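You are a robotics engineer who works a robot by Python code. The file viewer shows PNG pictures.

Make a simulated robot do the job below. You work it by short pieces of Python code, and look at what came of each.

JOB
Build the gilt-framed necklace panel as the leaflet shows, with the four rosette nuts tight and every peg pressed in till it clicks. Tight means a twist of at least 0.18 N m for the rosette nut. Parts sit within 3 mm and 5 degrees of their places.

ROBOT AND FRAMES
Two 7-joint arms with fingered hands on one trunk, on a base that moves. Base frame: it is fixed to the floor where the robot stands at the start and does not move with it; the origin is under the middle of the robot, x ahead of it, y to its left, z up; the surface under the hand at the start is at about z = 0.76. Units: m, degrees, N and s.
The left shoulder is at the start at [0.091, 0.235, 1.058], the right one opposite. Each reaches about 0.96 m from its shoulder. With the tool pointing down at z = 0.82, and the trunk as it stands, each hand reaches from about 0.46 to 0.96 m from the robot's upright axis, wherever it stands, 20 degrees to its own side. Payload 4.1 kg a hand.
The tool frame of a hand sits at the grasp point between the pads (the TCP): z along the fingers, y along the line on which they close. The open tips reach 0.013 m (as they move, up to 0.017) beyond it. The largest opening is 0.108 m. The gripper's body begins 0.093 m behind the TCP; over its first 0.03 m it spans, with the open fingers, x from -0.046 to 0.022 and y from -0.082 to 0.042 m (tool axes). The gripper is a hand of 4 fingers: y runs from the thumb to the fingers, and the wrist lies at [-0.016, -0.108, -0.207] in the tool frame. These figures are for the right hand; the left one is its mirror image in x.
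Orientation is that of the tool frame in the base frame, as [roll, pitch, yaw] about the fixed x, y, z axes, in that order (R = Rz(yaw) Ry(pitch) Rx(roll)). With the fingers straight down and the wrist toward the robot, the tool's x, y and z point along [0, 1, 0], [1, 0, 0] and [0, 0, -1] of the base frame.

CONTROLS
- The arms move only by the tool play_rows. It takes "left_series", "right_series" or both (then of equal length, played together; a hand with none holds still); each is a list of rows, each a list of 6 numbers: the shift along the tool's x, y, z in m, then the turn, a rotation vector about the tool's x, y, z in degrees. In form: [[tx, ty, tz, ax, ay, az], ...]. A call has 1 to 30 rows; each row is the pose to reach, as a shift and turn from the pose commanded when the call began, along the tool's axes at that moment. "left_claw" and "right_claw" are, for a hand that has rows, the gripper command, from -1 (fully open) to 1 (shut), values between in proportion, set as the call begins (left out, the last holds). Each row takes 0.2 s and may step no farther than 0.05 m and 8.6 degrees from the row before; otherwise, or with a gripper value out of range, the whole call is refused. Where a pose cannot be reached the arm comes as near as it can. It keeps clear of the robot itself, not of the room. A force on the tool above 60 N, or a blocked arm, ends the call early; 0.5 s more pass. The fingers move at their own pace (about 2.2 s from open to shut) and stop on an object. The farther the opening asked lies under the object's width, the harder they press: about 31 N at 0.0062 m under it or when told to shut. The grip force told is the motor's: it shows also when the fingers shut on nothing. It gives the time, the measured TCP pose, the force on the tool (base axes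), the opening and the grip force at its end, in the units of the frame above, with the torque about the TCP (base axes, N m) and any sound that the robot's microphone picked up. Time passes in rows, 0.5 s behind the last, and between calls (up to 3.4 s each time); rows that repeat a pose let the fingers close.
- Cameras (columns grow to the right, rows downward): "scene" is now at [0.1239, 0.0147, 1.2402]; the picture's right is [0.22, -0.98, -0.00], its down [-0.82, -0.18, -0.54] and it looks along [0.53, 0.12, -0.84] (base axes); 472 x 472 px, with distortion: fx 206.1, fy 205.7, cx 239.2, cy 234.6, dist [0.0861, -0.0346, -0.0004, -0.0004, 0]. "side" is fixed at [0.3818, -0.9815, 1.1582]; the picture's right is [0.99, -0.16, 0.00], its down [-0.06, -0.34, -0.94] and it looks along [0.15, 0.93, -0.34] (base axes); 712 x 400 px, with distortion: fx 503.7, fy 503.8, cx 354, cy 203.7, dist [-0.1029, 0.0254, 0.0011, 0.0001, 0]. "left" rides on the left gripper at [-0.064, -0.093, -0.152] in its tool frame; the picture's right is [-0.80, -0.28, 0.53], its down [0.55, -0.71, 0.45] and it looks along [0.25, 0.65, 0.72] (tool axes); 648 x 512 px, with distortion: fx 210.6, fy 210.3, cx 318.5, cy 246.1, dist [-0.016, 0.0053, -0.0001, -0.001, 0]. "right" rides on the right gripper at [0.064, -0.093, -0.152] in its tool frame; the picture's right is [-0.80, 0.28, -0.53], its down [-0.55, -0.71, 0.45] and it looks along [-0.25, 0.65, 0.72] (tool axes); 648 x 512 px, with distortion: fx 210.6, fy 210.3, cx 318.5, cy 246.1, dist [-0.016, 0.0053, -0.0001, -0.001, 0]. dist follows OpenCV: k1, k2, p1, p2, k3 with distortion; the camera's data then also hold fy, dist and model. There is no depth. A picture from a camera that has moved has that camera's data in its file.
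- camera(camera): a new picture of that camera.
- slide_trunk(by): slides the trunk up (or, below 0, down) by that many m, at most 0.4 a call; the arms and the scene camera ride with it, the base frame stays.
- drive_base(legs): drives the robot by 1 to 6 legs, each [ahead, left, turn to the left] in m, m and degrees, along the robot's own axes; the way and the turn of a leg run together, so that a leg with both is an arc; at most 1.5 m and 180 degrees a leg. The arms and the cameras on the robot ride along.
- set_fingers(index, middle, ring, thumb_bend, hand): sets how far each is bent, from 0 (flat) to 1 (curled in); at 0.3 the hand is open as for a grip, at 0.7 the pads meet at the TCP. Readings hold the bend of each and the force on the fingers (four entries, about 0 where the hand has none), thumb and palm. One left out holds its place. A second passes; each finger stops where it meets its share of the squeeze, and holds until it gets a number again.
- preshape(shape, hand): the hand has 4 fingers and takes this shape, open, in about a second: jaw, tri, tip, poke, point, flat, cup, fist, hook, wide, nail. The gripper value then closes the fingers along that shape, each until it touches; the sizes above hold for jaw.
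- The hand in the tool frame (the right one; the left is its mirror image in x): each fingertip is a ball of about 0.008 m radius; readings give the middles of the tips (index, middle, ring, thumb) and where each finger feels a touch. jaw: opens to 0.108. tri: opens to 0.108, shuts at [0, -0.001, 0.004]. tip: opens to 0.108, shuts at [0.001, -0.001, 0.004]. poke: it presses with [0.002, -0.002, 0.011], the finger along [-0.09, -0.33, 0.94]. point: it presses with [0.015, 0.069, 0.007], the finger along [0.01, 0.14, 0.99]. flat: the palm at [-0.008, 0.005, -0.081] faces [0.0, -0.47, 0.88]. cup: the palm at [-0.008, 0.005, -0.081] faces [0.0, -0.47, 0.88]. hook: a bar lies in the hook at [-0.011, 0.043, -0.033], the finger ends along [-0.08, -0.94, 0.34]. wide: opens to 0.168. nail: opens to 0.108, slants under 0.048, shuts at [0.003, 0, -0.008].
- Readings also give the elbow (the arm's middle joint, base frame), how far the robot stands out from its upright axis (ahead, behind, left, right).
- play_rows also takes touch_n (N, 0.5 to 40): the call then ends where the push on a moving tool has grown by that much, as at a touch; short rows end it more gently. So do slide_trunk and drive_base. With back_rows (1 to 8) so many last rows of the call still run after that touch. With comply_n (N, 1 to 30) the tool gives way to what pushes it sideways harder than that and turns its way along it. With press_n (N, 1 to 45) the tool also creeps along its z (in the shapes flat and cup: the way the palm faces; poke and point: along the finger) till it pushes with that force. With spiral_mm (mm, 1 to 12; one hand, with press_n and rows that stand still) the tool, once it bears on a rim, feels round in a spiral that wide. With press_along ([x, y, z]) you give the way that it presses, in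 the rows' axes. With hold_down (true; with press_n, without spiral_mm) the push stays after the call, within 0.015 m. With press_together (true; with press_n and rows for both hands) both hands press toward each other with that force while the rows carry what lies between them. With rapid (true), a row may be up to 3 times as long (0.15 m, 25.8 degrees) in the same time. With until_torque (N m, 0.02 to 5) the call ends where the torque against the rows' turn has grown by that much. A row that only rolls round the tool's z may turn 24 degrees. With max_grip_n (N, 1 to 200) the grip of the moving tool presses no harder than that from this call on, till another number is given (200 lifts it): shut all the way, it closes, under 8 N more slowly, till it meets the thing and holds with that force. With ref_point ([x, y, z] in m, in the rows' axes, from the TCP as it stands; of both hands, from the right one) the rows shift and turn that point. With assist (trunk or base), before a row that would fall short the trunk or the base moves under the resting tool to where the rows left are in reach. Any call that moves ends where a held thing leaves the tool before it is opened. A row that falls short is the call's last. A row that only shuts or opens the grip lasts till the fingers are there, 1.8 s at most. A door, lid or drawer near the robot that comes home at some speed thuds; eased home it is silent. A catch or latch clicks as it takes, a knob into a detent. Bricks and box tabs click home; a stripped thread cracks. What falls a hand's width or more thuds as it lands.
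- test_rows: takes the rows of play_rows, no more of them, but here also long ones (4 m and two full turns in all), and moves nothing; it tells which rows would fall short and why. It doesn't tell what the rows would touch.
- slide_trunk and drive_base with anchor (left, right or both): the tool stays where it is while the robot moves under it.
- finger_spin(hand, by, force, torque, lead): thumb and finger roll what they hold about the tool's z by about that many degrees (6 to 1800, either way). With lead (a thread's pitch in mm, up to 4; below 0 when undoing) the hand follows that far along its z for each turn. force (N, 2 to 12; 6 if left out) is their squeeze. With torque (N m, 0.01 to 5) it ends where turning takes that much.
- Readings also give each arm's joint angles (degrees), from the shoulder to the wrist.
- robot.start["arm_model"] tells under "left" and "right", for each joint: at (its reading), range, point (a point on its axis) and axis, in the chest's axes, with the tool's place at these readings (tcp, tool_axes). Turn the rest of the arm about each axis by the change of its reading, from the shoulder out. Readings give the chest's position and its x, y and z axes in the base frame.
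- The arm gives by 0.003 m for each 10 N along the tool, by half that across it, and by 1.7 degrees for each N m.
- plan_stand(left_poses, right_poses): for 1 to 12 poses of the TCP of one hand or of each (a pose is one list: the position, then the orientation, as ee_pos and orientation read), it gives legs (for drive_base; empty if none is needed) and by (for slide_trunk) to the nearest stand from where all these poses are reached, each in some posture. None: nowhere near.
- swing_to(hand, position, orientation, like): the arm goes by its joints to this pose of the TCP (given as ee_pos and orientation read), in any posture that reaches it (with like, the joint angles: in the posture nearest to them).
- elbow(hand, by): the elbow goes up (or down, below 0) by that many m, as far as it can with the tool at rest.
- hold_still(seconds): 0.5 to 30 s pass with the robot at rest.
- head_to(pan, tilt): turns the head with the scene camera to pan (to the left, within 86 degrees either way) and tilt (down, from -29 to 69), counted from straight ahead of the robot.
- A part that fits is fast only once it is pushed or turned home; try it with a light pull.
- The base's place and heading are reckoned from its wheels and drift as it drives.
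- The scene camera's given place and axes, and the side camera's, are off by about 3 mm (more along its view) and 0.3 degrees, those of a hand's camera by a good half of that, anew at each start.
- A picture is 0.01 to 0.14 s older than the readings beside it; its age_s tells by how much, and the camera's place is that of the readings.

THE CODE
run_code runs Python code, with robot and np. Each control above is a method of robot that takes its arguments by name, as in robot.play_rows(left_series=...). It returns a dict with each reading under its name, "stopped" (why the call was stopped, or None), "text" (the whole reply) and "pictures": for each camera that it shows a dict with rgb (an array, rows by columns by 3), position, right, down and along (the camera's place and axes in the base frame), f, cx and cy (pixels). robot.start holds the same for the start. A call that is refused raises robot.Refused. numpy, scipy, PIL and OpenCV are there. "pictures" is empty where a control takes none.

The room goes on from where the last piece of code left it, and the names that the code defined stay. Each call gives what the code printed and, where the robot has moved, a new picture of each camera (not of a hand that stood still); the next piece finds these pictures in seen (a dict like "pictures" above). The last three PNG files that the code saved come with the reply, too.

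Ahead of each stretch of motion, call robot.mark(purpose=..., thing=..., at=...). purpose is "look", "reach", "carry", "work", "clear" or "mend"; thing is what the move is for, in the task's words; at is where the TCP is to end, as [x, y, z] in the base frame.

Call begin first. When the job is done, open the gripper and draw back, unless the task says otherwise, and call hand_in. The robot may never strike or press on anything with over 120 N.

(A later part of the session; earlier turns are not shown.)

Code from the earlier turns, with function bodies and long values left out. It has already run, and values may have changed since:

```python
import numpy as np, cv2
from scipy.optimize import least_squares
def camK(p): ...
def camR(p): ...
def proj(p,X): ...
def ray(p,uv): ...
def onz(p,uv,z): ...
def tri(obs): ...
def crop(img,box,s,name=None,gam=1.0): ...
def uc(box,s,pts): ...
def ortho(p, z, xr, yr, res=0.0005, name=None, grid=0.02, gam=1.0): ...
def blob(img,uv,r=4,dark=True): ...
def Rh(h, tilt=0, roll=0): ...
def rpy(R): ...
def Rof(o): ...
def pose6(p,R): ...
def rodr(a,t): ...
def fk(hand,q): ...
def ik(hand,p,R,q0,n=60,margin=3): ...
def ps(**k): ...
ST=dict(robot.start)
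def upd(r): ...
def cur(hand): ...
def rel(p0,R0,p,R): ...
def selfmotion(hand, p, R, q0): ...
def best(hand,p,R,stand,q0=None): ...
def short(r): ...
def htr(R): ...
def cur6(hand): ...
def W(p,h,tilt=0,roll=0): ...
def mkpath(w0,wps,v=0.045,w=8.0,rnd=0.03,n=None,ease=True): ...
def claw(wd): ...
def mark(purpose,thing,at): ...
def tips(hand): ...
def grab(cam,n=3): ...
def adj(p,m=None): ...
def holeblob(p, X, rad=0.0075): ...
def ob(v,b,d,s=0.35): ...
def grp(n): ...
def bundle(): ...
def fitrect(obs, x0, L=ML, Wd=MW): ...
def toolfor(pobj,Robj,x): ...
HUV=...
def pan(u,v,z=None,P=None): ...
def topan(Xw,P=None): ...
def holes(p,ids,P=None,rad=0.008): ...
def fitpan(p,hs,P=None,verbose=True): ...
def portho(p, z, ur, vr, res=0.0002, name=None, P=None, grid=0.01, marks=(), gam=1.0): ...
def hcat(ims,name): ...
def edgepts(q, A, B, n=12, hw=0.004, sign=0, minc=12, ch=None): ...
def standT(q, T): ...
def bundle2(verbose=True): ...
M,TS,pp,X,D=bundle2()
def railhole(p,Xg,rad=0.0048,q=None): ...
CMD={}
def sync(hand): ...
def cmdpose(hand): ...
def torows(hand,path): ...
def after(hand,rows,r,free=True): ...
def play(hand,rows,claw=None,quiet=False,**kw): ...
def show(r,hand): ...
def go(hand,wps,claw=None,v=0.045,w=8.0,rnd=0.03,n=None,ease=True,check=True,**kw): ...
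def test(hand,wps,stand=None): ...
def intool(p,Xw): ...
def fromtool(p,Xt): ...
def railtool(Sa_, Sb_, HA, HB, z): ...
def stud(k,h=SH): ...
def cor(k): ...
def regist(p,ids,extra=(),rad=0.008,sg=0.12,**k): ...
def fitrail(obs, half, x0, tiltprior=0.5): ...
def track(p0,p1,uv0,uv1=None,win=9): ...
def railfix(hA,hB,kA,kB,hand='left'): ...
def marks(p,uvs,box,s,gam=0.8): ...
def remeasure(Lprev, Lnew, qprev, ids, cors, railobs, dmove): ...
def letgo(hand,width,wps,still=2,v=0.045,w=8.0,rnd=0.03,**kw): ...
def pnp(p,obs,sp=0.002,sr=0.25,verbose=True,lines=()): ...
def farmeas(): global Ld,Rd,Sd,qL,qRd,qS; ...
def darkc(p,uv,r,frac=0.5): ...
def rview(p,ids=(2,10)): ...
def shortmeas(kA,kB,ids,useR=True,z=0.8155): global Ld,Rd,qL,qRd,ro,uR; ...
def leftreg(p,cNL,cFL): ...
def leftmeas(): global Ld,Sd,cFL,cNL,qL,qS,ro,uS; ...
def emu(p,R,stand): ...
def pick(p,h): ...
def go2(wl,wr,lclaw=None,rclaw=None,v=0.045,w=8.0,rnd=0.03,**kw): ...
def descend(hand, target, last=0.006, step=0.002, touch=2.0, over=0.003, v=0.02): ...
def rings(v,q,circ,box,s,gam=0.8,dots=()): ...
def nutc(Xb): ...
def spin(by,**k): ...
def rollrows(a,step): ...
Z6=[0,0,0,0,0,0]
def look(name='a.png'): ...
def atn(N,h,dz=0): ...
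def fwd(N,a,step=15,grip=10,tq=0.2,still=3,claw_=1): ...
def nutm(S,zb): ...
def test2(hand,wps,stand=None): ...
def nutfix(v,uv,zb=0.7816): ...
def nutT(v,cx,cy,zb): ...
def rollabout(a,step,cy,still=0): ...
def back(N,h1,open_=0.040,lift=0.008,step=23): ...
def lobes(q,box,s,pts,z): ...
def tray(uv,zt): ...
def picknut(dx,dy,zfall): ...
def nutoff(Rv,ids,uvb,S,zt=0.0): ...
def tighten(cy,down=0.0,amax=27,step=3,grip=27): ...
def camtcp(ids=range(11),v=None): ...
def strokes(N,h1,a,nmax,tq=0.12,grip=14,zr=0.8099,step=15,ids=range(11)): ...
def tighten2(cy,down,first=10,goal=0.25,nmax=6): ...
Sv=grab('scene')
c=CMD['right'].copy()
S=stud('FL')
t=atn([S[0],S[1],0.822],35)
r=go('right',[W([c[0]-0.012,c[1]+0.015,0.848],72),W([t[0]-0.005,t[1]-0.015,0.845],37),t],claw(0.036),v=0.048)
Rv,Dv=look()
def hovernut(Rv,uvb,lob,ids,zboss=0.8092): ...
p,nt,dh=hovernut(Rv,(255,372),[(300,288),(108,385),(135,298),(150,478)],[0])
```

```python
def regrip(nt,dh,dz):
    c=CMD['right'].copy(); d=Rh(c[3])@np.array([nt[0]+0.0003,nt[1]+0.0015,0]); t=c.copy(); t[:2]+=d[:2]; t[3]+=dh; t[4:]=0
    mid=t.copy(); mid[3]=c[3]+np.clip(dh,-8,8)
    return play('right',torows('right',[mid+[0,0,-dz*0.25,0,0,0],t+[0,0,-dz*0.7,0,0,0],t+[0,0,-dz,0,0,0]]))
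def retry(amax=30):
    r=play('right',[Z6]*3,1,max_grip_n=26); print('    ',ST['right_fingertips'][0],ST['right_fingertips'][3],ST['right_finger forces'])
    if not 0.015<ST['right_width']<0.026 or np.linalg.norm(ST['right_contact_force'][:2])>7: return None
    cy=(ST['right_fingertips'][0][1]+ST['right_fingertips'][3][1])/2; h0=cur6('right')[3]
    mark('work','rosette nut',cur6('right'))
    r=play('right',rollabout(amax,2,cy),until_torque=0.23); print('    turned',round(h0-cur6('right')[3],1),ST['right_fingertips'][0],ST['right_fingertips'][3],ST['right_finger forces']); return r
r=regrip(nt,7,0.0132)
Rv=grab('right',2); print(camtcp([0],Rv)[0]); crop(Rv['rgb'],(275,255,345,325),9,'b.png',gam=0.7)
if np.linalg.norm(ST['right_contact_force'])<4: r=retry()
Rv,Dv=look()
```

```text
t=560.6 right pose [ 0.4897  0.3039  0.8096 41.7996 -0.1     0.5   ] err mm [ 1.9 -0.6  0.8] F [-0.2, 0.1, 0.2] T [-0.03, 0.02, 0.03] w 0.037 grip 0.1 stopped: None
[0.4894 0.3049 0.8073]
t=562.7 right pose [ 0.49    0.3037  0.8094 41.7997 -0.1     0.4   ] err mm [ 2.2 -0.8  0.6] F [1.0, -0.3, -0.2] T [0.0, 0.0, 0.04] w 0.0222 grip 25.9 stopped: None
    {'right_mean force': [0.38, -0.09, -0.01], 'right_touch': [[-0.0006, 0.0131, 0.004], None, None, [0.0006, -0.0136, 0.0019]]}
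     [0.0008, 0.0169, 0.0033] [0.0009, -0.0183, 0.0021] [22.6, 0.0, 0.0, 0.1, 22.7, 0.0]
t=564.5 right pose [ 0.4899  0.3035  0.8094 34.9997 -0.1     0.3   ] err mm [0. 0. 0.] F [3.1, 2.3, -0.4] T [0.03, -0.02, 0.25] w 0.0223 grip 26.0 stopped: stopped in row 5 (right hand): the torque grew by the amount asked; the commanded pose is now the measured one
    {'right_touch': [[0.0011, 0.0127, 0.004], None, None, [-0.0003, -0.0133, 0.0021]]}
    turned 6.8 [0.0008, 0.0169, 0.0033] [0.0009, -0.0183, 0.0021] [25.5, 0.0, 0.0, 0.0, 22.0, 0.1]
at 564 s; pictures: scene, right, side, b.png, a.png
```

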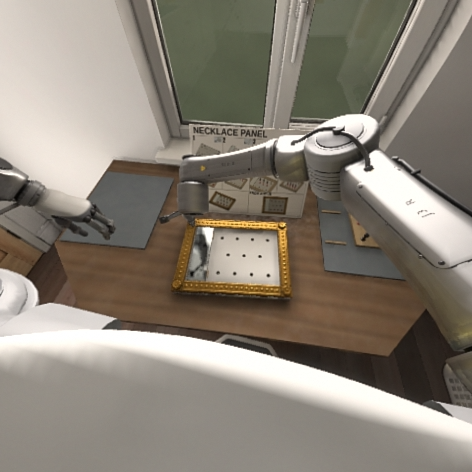

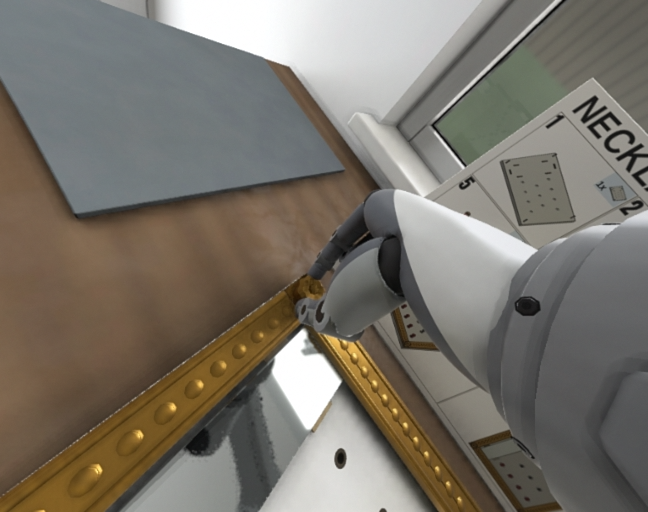

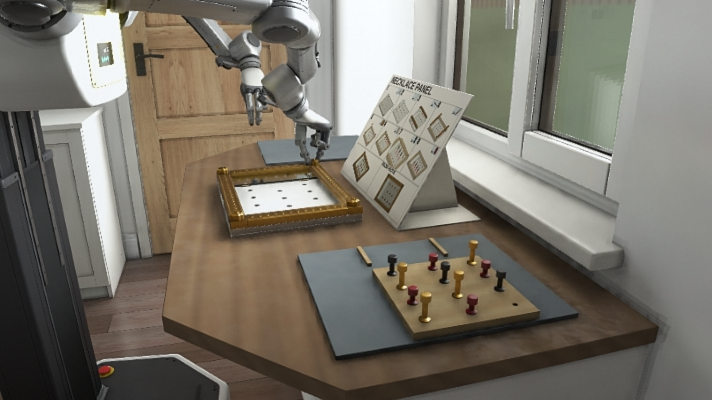

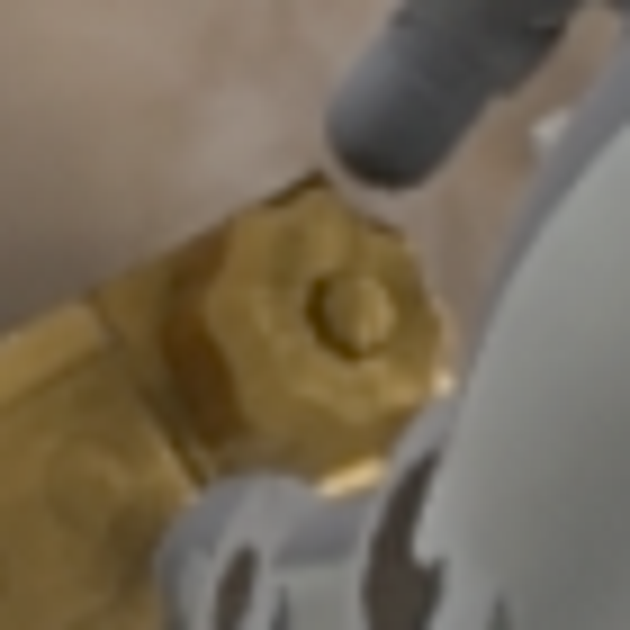

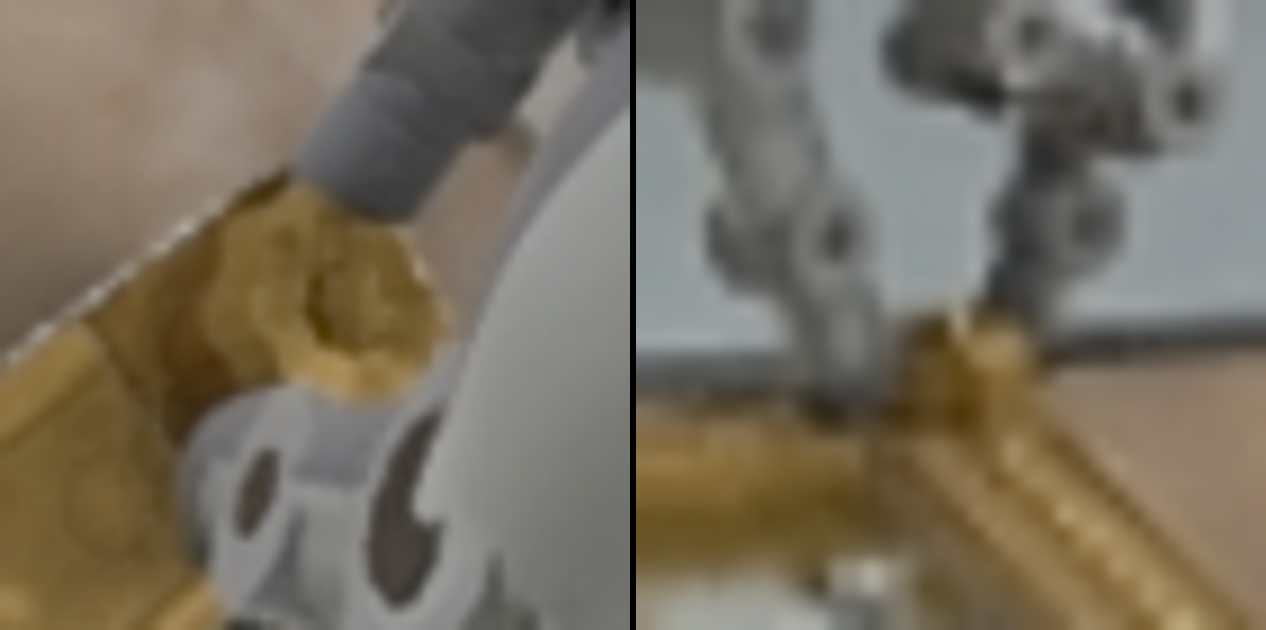

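```python
def nextnut(key,h):
    c=CMD['right'].copy(); S=stud(key)
    mark('clear','rosette nut',[c[0],c[1],0.83])
    play('right',torows('right',[c,c+[0,0,0.001,0,0,0],c+[0,0,0.006,0,0,0],c+[0,0,0.019,0,0,0]]),claw(0.037),max_grip_n=24)
    mark('reach','rosette nut',[S[0],S[1],0.809])
    t=atn([S[0],S[1],0.822],h); d=(t-c)[:2]; d/=np.linalg.norm(d)
    go('right',[W([c[0]+0.015*d[0],c[1]+0.015*d[1],0.845],c[3]),W([t[0]-0.015*d[0],t[1]-0.015*d[1],0.845],h),t],v=0.048)
nextnut('NL',30)
Rv,Dv=look(); print(ST['right_fingertips'],ST['right_joint angles'])
```

```text
t=566.5 right pose [ 0.4889  0.3035  0.8288 34.7    -0.      0.2   ] err mm [-1.   0.   0.4] F [0.9, -0.6, 0.7] T [-0.01, 0.0, -0.01] w 0.038 grip 0.1 stopped: None
t=568.3 right pose [ 0.2545  0.2703  0.8233 30.2     0.     -0.    ] err mm [-1.6  1.6  1.3] F [0.4, 0.1, -0.6] T [-0.01, 0.02, 0.01] w 0.038 grip 0.0 stopped: None
[[0.0009, 0.0265, 0.0054], [-0.0091, -0.0042, -0.0515], [-0.0269, -0.0066, -0.0602], [-0.0024, -0.0273, 0.0031]] [75.5, -7.9, -87.1, 102.8, -148.2, 91.1, -84.6]
at 568 s; pictures: scene, right, side, a.png
```

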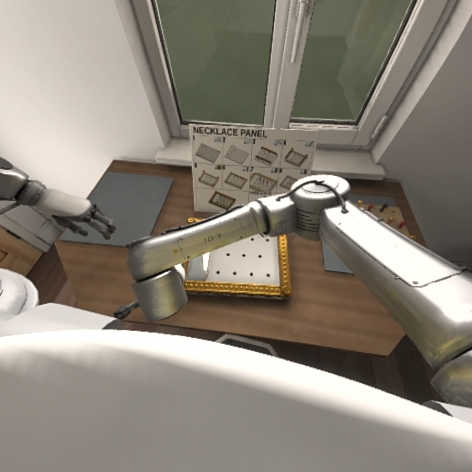

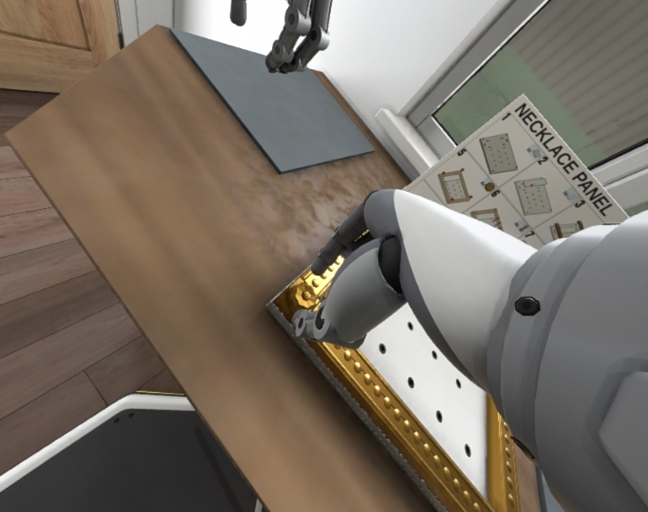

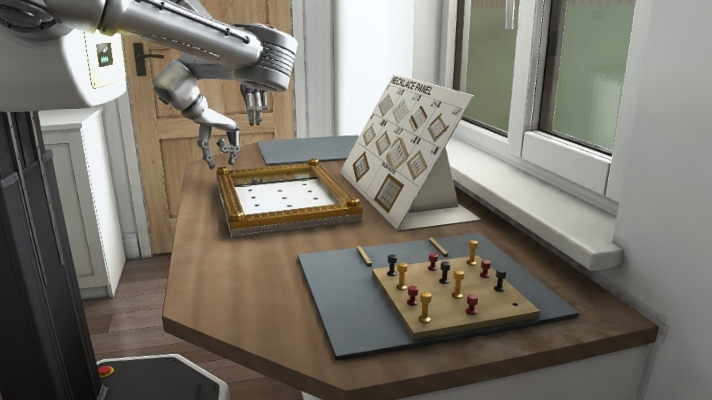

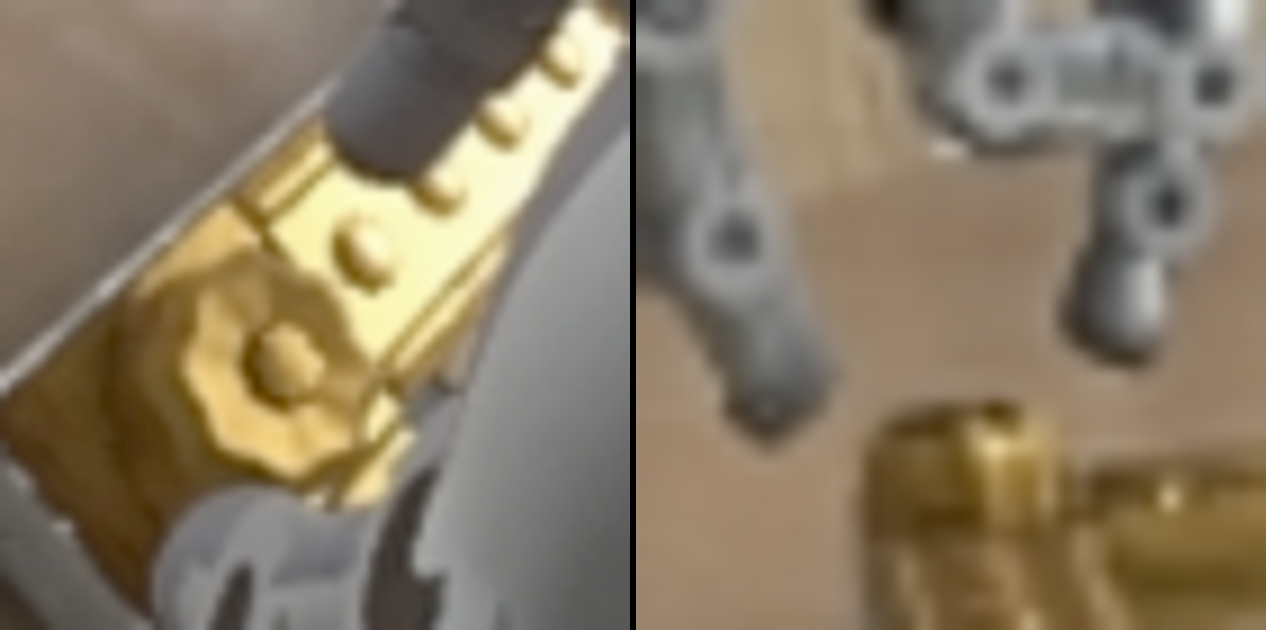

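```python
def hovernut(Rv,uvb,top,ids,zboss=0.8092):
    p,q=camtcp(ids,Rv)
    nt=tray(uc((275,255),9,uvb),p[2]-zboss)-[0.001,0.00135,0]; print('true tcp',np.round(p,4),'nut in tool',np.round(nt*1e3,1))
    Ls=np.array([onz(q,uc((275,255),9,u),0.8077) for u in top])[:,:2]
    f=least_squares(lambda x:np.hypot(*(Ls-x[:2]).T)-x[2],np.r_[Ls.mean(0),0.012]); an=np.degrees(np.arctan2(*(Ls-f.x[:2]).T[::-1]))
    ph=np.degrees(np.angle(np.exp(1j*np.radians(an*8)).mean()))/8; h=cur6('right')[3]; dh=(ph+22.5-h+22.5)%45-22.5
    print('centre',f.x,'lobes',np.round(an%45,1),'turn',round(dh,1)); return p,nt,dh
p,nt,dh=hovernut(Rv,(292,360),[(197,298),(183,370),(218,445),(298,475),(330,290),(255,250)],range(4,11))
if abs(dh)<16 and np.abs(nt[:2]).max()<0.007:
    r=regrip(nt,dh,p[2]-0.8090)
    Rv=grab('right',2); print(camtcp([7,8,9,10],Rv)[0]); crop(Rv['rgb'],(275,255,345,325),9,'b.png',gam=0.7)
    if np.linalg.norm(ST['right_contact_force'])<4: r=retry()
    Rv,Dv=look()
```

```text
true tcp [0.2549 0.2693 0.8219] nut in tool [-2.9 -1.3 12.7]
centre [0.2554 0.2682 0.0114] lobes [22.  18.5 15.3 17.9 16.7 20.4] turn 10.8
t=569.2 right pose [ 0.2555  0.2683  0.809  40.5     0.      0.    ] err mm [-2.1  1.7 -0.1] F [-0.6, 0.1, 0.3] T [-0.01, 0.02, 0.02] w 0.038 grip 0.1 stopped: None
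[0.256  0.2675 0.8082]
t=571.2 right pose [ 0.2558  0.2686  0.809  40.4     0.      0.    ] err mm [-1.8  2.  -0.1] F [-0.3, 0.4, -0.1] T [0.01, 0.01, -0.04] w 0.0183 grip 26.2 stopped: None
    {'right_mean force': [0.19, 0.05, 0.18], 'right_touch': [[0.0005, 0.012, 0.0041], None, None, [-0.0012, -0.0139, 0.0029]]}
     [-0.0002, 0.016, 0.0042] [-0.0006, -0.0191, 0.0033] [25.0, 0.1, 0.1, 0.1, 25.0, 0.0]
t=573.4 right pose [ 0.2564  0.267   0.8099 31.1005  0.2     0.3   ] err mm [0. 0. 0.] F [0.2, 1.0, 0.2] T [0.02, -0.01, 0.15] w 0.0173 grip 25.8 stopped: stopped in row 6 (right hand): the torque grew by the amount asked; the commanded pose is now the measured one
    {'right_touch': [[-0.0005, 0.0109, 0.0035], None, None, [-0.0002, -0.0149, 0.003]]}
    turned 9.3 [0.0011, 0.0148, 0.0041] [-0.0008, -0.0204, 0.0027] [25.9, 0.0, 0.1, 0.0, 25.1, 0.0]
at 573 s; pictures: scene, right, side, b.png, a.png
```

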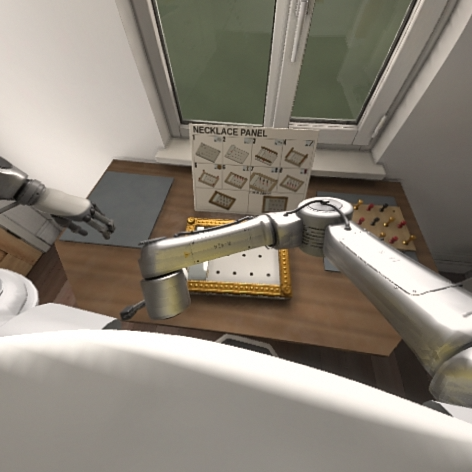

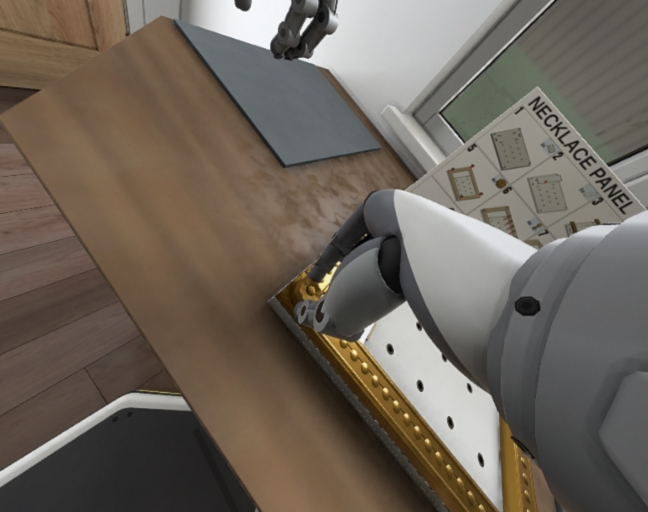

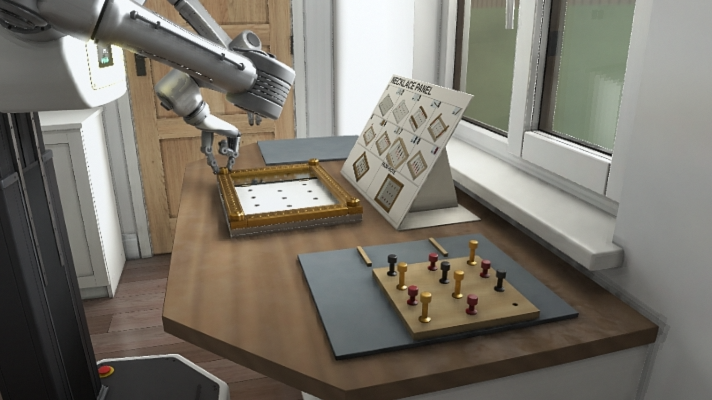

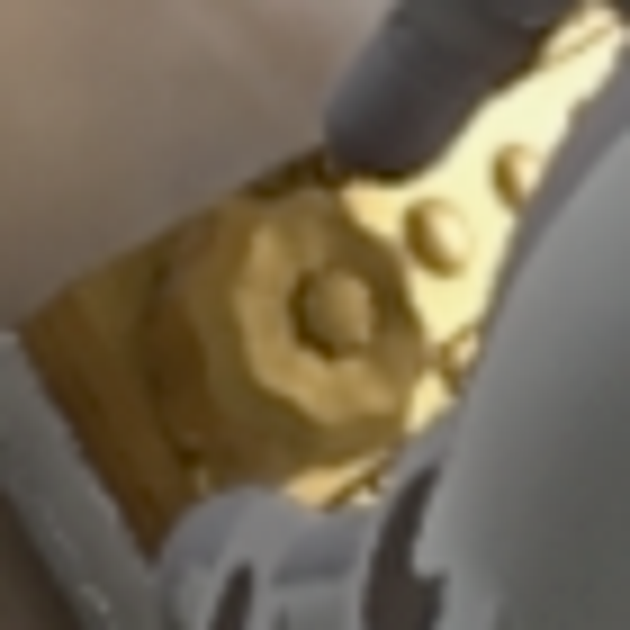

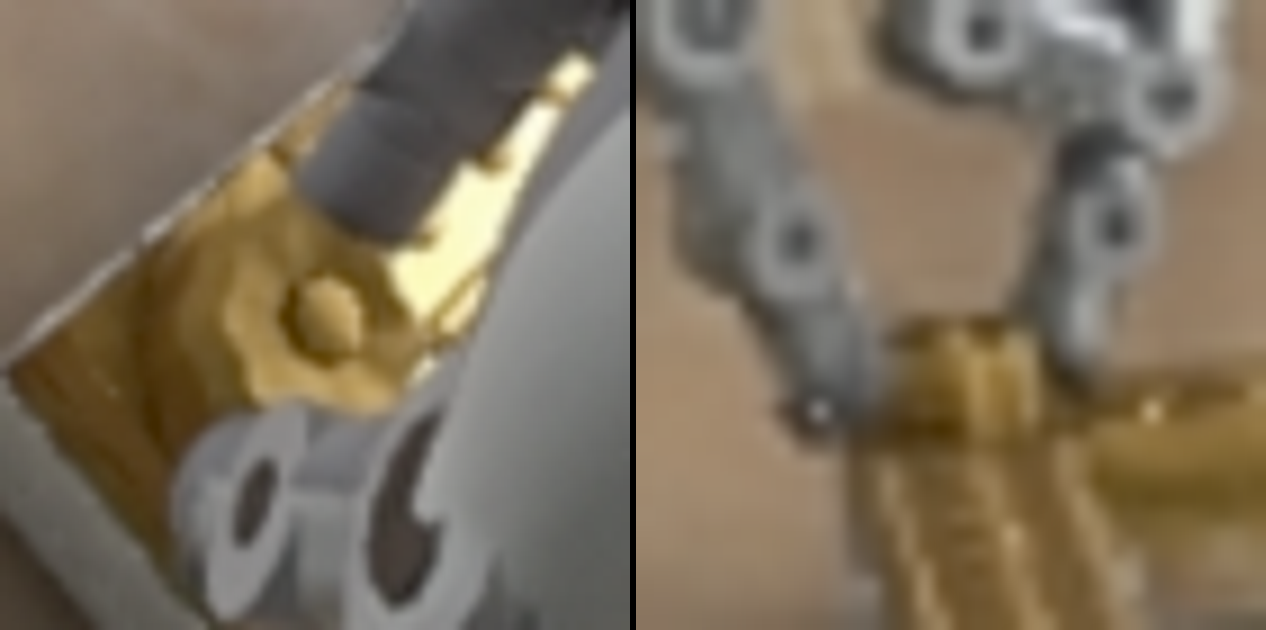

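```python
rw=rollabout(4,2,-0.0025); r=play('right',rw+[rw[-1]],until_torque=0.22)
print(ST['right_fingertips'][0],ST['right_fingertips'][3],ST['right_finger forces'])
if ST['right_wrist_torque'][2]<0.255 and not r['stopped']:
    rw=rollabout(3,1.5,-0.0025); r=play('right',rw+[rw[-1]],until_torque=0.15)
    print(ST['right_fingertips'][0],ST['right_fingertips'][3],ST['right_finger forces'])
Rv,Dv=look()
```

```text
t=574.5 right pose [ 0.2566  0.2669  0.8099 27.3007  0.2     0.4   ] err mm [0.1 0.1 0. ] F [-0.2, -0.5, -0.2] T [0.02, -0.01, 0.29] w 0.0172 grip 26.0 stopped: None
    {'right_touch': [[0.0002, 0.0113, 0.004], None, None, [0.0, -0.0149, 0.0034]]}
[0.0011, 0.0148, 0.0041] [-0.0008, -0.0204, 0.0027] [26.7, 0.0, 0.0, 0.1, 26.6, 0.0]
at 575 s; pictures: scene, right, side, a.png
```

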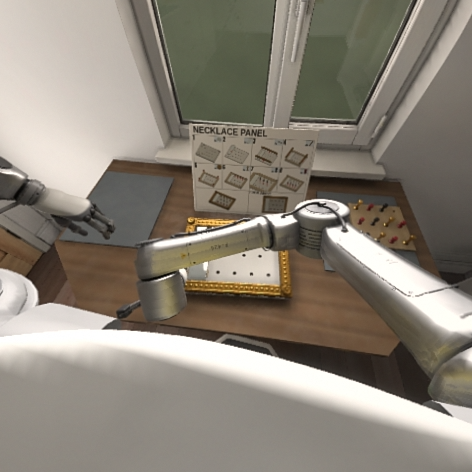

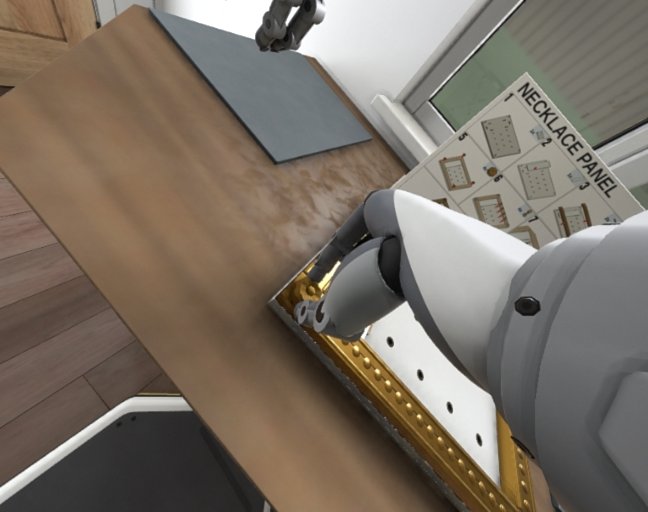

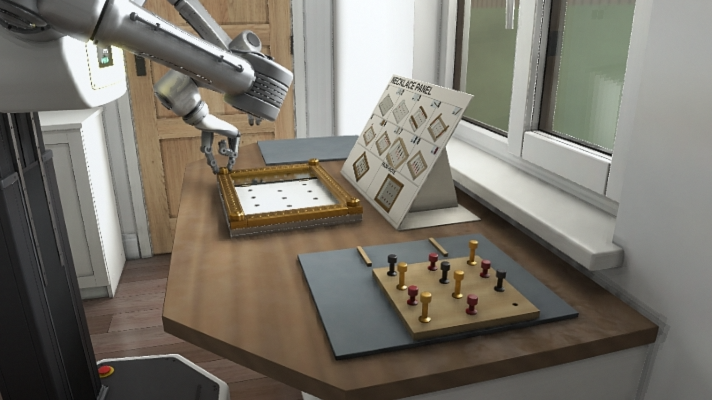

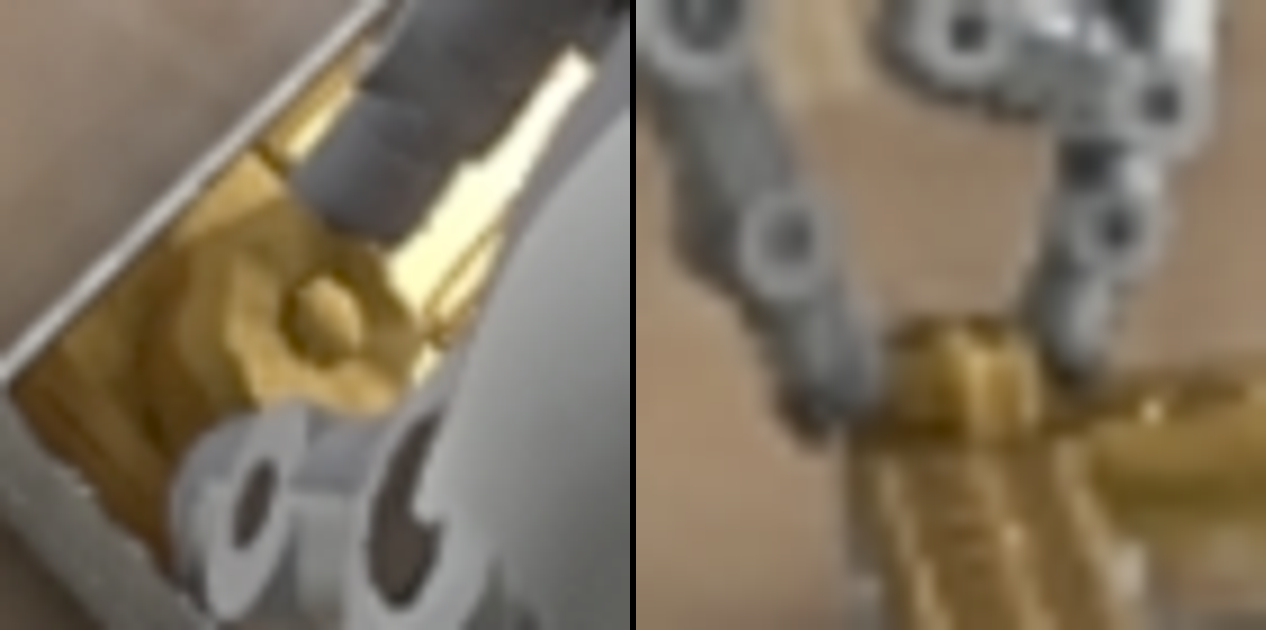

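```python
nextnut('NR',32)
Rv,Dv=look(); print(ST['right_fingertips'],ST['right_joint angles'])
```

```text
t=576.5 right pose [ 0.2583  0.2683  0.8276 26.9003  0.2     0.2   ] err mm [ 1.8  1.5 -1.3] F [-0.2, 0.6, 0.8] T [-0.01, 0.0, 0.01] w 0.039 grip 0.0 stopped: None
t=578.7 right pose [ 0.3057 -0.0543  0.822  31.9    -0.2     0.    ] err mm [-1.1 -0.   0. ] F [0.1, 0.6, 0.2] T [0.02, -0.03, 0.03] w 0.039 grip 0.0 stopped: None
[[-0.0002, 0.0262, 0.0043], [-0.0087, -0.004, -0.0509], [-0.0275, -0.0081, -0.0605], [-0.0021, -0.0264, 0.0027]] [72.1, 44.1, -100.6, 142.9, -160.9, 76.5, -85.2]
at 579 s; pictures: scene, right, side, a.png
```

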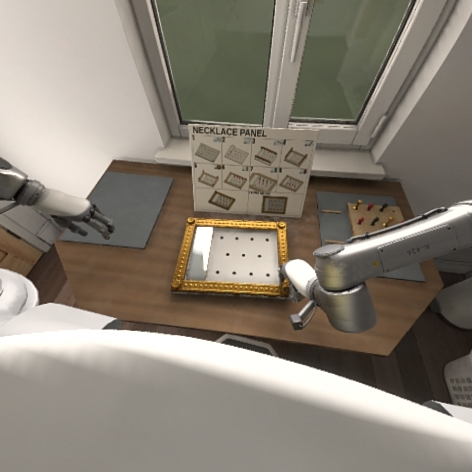

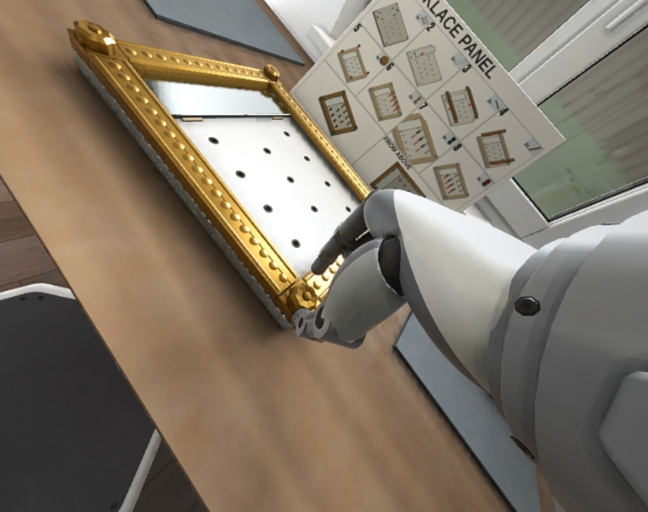

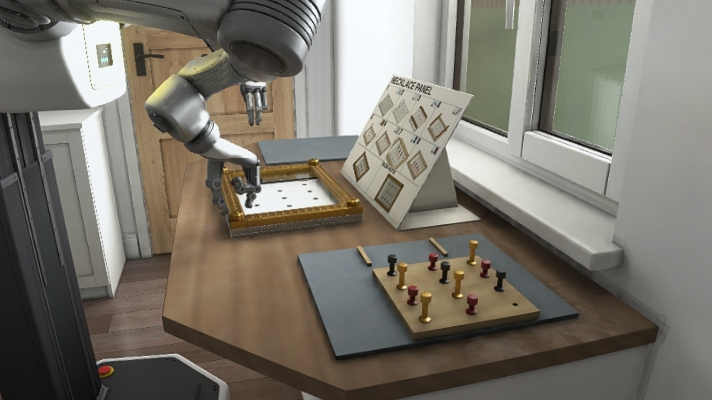

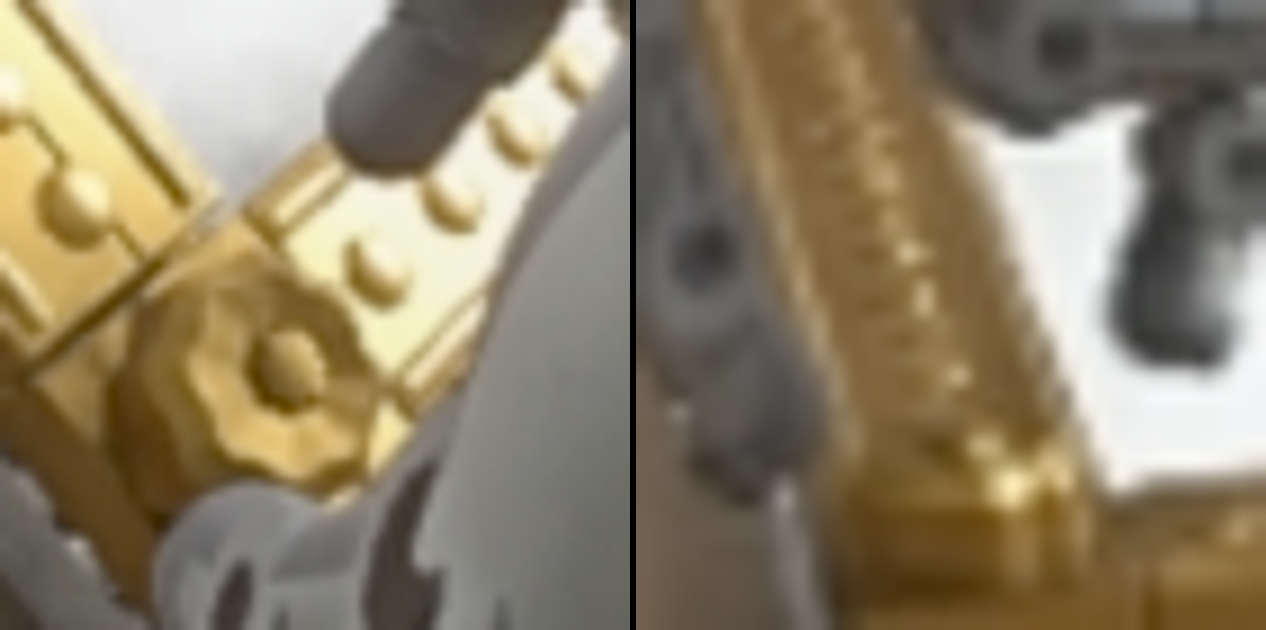

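```python
RvNR2=Rv
p,nt,dh=hovernut(Rv,(297,365),[(210,290),(188,360),(215,435),(295,480),(360,460),(345,310)],[0,1,2,4,5,6,7,8,9,10])
if abs(dh)<16 and np.abs(nt[:2]).max()<0.007:
    r=regrip(nt,dh,p[2]-0.8092)
    Rv=grab('right',2); print(camtcp([0,1,2,4,5,6,7,8,9,10],Rv)[0])
    if np.linalg.norm(ST['right_contact_force'])<4:
        r=retry()
        if r is not None and r['stopped'] and 'torque' in r['stopped'] and ST['right_wrist_torque'][2]<0.25:
            cy=(ST['right_fingertips'][0][1]+ST['right_fingertips'][3][1])/2
            rw=rollabout(3.5,1.75,cy); r=play('right',rw+[rw[-1]],until_torque=0.2)
    Rv,Dv=look()
```

```text
true tcp [ 0.3062 -0.0542  0.8205] nut in tool [-3.  -2.2 11.3]
centre [ 0.3059 -0.0564  0.0111] lobes [13.5  9.8  6.3 14.  11.2 11. ] turn 1.6
t=579.6 right pose [ 0.3066 -0.0567  0.8111 33.4     0.     -0.    ] err mm [-1.1  0.3  0.4] F [-0.1, -0.6, -0.2] T [-0.03, 0.0, 0.03] w 0.039 grip 0.0 stopped: None
[ 0.3072 -0.0567  0.8097]
t=581.3 right pose [ 0.3068 -0.0567  0.811  33.4    -0.1    -0.    ] err mm [-0.9  0.3  0.3] F [0.1, -0.1, 1.9] T [-0.01, 0.0, 0.02] w 0.0182 grip 26.2 stopped: None
    {'right_mean force': [0.27, -0.02, 0.1], 'right_touch': [[0.0, 0.0109, 0.0042], None, None, [-0.0005, -0.0154, 0.0033]]}
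     [-0.0006, 0.0152, 0.0041] [-0.0012, -0.0202, 0.0025] [24.2, 0.0, 0.0, 0.0, 24.3, 0.0]
t=582.9 right pose [ 0.308  -0.0573  0.8097 27.5     0.     -0.1   ] err mm [0. 0. 0.] F [-0.4, 1.8, 0.3] T [0.0, 0.03, 0.23] w 0.0179 grip 26.4 stopped: stopped in row 4 (right hand): the torque grew by the amount asked; the commanded pose is now the measured one
    {'right_touch': [[0.0007, 0.0106, 0.0033], None, None, [0.0001, -0.0153, 0.0031]]}
    turned 5.9 [0.0015, 0.0152, 0.0032] [-0.0012, -0.0202, 0.0025] [26.4, 0.0, 0.0, 0.1, 25.8, 0.1]
t=584.7 right pose [ 0.3084 -0.0576  0.8096 24.4     0.     -0.1   ] err mm [ 0.3 -0.2 -0.1] F [-1.3, -0.4, 2.9] T [-0.01, 0.03, 0.28] w 0.0177 grip 26.1 stopped: None
    {'right_touch': [[0.0011, 0.0105, 0.0037], None, None, [0.0007, -0.0154, 0.003]]}
at 585 s; pictures: scene, right, side, a.png
```

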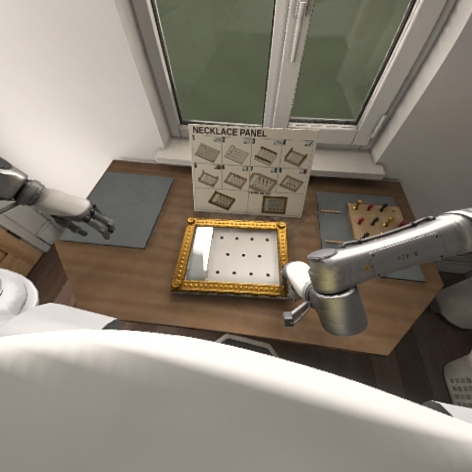

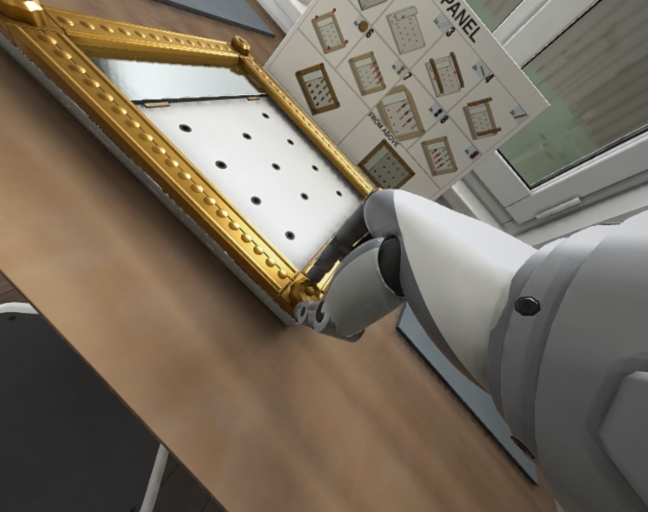

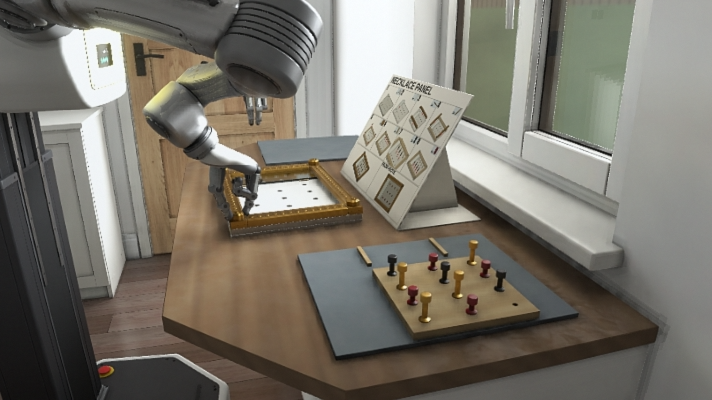

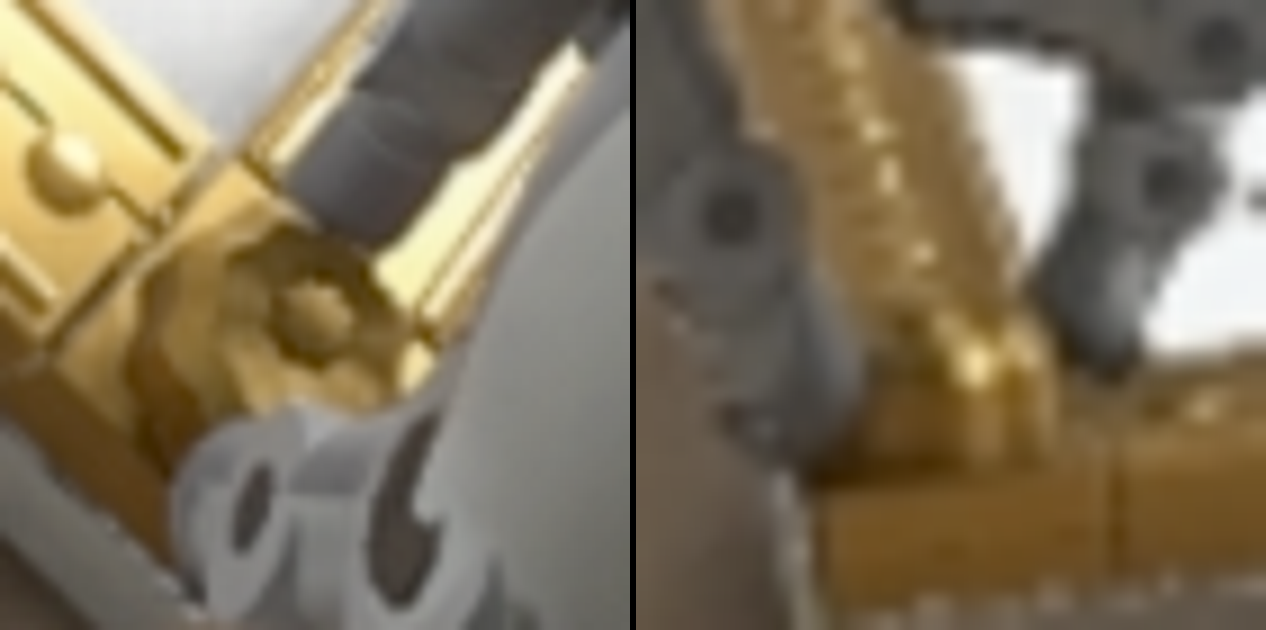

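```python
PEG={k:np.asarray(X[k])[:3]+[-0.0037,-0.0097,0] for k in X if len(k)==2 and k[0] in 'gkr' and k[1].isdigit()}
Pr=fitpan(RvNR2,holes(RvNR2,[0,1,2,4,5,6,7,8,9,10])); Sv=grab('scene'); Ps=fitpan(Sv,holes(Sv,range(11)))
c=CMD['right'].copy(); P=PEG['g2']; H0=pan(*HUV[0])
print(test2('right',[(c[:3]+[0,0,0.05],24),(P+[0,0,0.05],0),(P,0),(P+[0,0,0.07],0),(H0+[0,0,0.1],15),(H0+[0,0,0.038],15),(H0+[0,0,0.08],15),(PEG['g3']+[0,0,0.05],0),(PEG['g3'],0)]))
mark('clear','rosette nut',[c[0],c[1],0.83])
r=play('right',torows('right',[c,c+[0,0,0.001,0,0,0],c+[0,0,0.006,0,0,0],c+[0,0,0.019,0,0,0]]),claw(0.037),max_grip_n=12)
mark('reach','gold peg',P+[0,0,-0.002])
t=W(P+[0.001,0,0.017],0)
r=go('right',[W([c[0]+0.012,c[1]-0.015,0.86],22),W([t[0]-0.012,t[1]+0.012,0.865],1),t],claw(0.031),v=0.048)
def look2(name='a.png'):
    Rv=grab('right',3); Dv=grab('side',2)
    uv=proj(adj(Dv),cur6('right')[:3]-[0,0,0.025]); b=(int(uv[0])-25,int(uv[1])-28,int(uv[0])+25,int(uv[1])+28)
    hcat([crop(Rv['rgb'],(260,255,340,335),9,gam=0.7),crop(Dv['rgb'],b,720/56,gam=0.8)],name); print('side box',b); return Rv,Dv
Rv,Dv=look2(); print(ST['right_fingertips'],ST['right_joint angles'])
```

```text
right [0.3958 0.1245 9.0206] [0, 1, 2, 4, 5, 6, 7, 8, 9, 10] res mm [ 0.33  0.73  0.58  0.02  0.34 -0.    0.07  0.22 -0.01 -0.14 -0.1  -0.23 -0.32  0.12 -0.29 -0.07 -0.27 -0.29 -0.33 -0.37]
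scene [0.397  0.1243 8.8381] [0, 1, 2, 3, 4, 5, 6, 7, 8, 9, 10] res mm [-0.33 -0.55  0.04 -0.32 -0.32  0.1  -0.46  0.27 -0.11 -0.23  0.07 -0.19  0.3   0.28  0.32 -0.11 -0.14 -0.18  0.05  0.26  0.58  0.67]
right hand would fall short: row 1, 2 (row 1: joint 4 at its end (1 is at the shoulder); short by 0.024 m and 0.0 degrees; another posture of the arm reaches the last pose; with assist the robot looks for a place from which the rows are in reach)
t=586.8 right pose [ 0.3091 -0.0571  0.8294 23.8    -0.2     0.    ] err mm [1.  0.3 0.7] F [0.1, -0.1, 0.2] T [0.0, 0.03, -0.01] w 0.0392 grip 0.1 stopped: None
Traceback (most recent call last):
  File "code185", line 10, in <module>
    r=go('right',[W([c[0]+0.012,c[1]-0.015,0.86],22),W([t[0]-0.012,t[1]+0.012,0.865],1),t],claw(0.031),v=0.048)
RuntimeError: right hand would fall short: row 1 (row 1: joint 4 at its end (1 is at the shoulder); short by 0.013 m and 1.0 degrees; another posture of the arm reaches the last pose; with assist the robot looks for a place from which the rows are in reach)
right fingertips at the last pose, as now bent (base frame): [[0.584, -0.349, 0.831], [0.553, -0.358, 0.886], [0.549, -0.376, 0.895], [0.53, -0.351, 0.832]]
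at 587 s; pictures: scene, right, side
```

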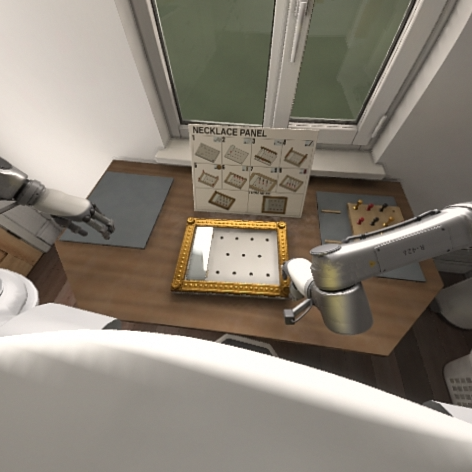

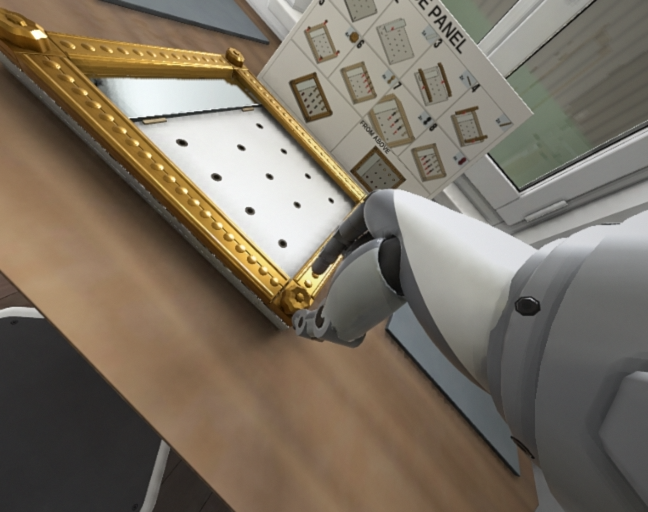

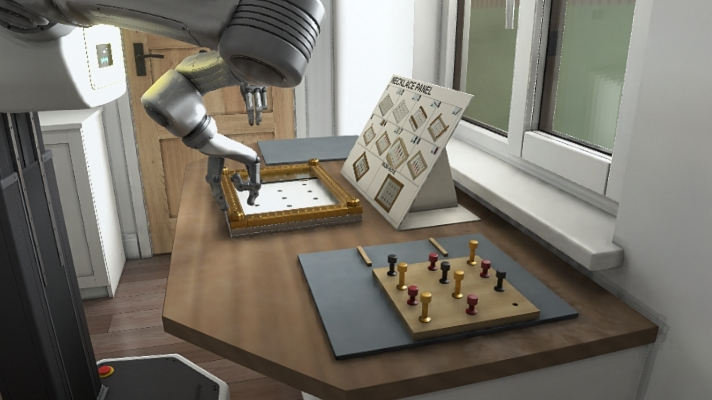

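```python
def look2(name='a.png'):
    Rv=grab('right',3); Dv=grab('side',2)
    uv=proj(adj(Dv),cur6('right')[:3]-[0,0,0.025]); b=(int(uv[0])-25,int(uv[1])-28,int(uv[0])+25,int(uv[1])+28)
    hcat([crop(Rv['rgb'],(260,255,340,335),9,gam=0.7),crop(Dv['rgb'],b,720/56,gam=0.8)],name); print('side box',b); return Rv,Dv
c=CMD['right'].copy()
r=go('right',[W([c[0]+0.06,c[1]-0.02,0.842],20),W([t[0]-0.012,t[1]+0.012,0.865],1),t],claw(0.031),v=0.048)
Rv,Dv=look2(); print(ST['right_fingertips'],ST['right_joint angles'])
```

```text
t=589.3 right pose [ 0.5568 -0.3499  0.8336 -0.2008 -0.3     0.3   ] err mm [-1.7 -1.  -1.4] F [-0.1, 1.2, -0.5] T [0.01, -0.01, 0.02] w 0.0308 grip 0.0 stopped: None
side box (375, 245, 425, 301)
[[0.0002, 0.0226, 0.0045], [-0.0086, -0.0041, -0.0511], [-0.0281, -0.0086, -0.0605], [-0.0015, -0.0236, 0.0029]] [79.4, 75.5, -107.8, 101.5, -134.0, 30.9, -104.9]
at 589 s; pictures: scene, right, side, a.png
```

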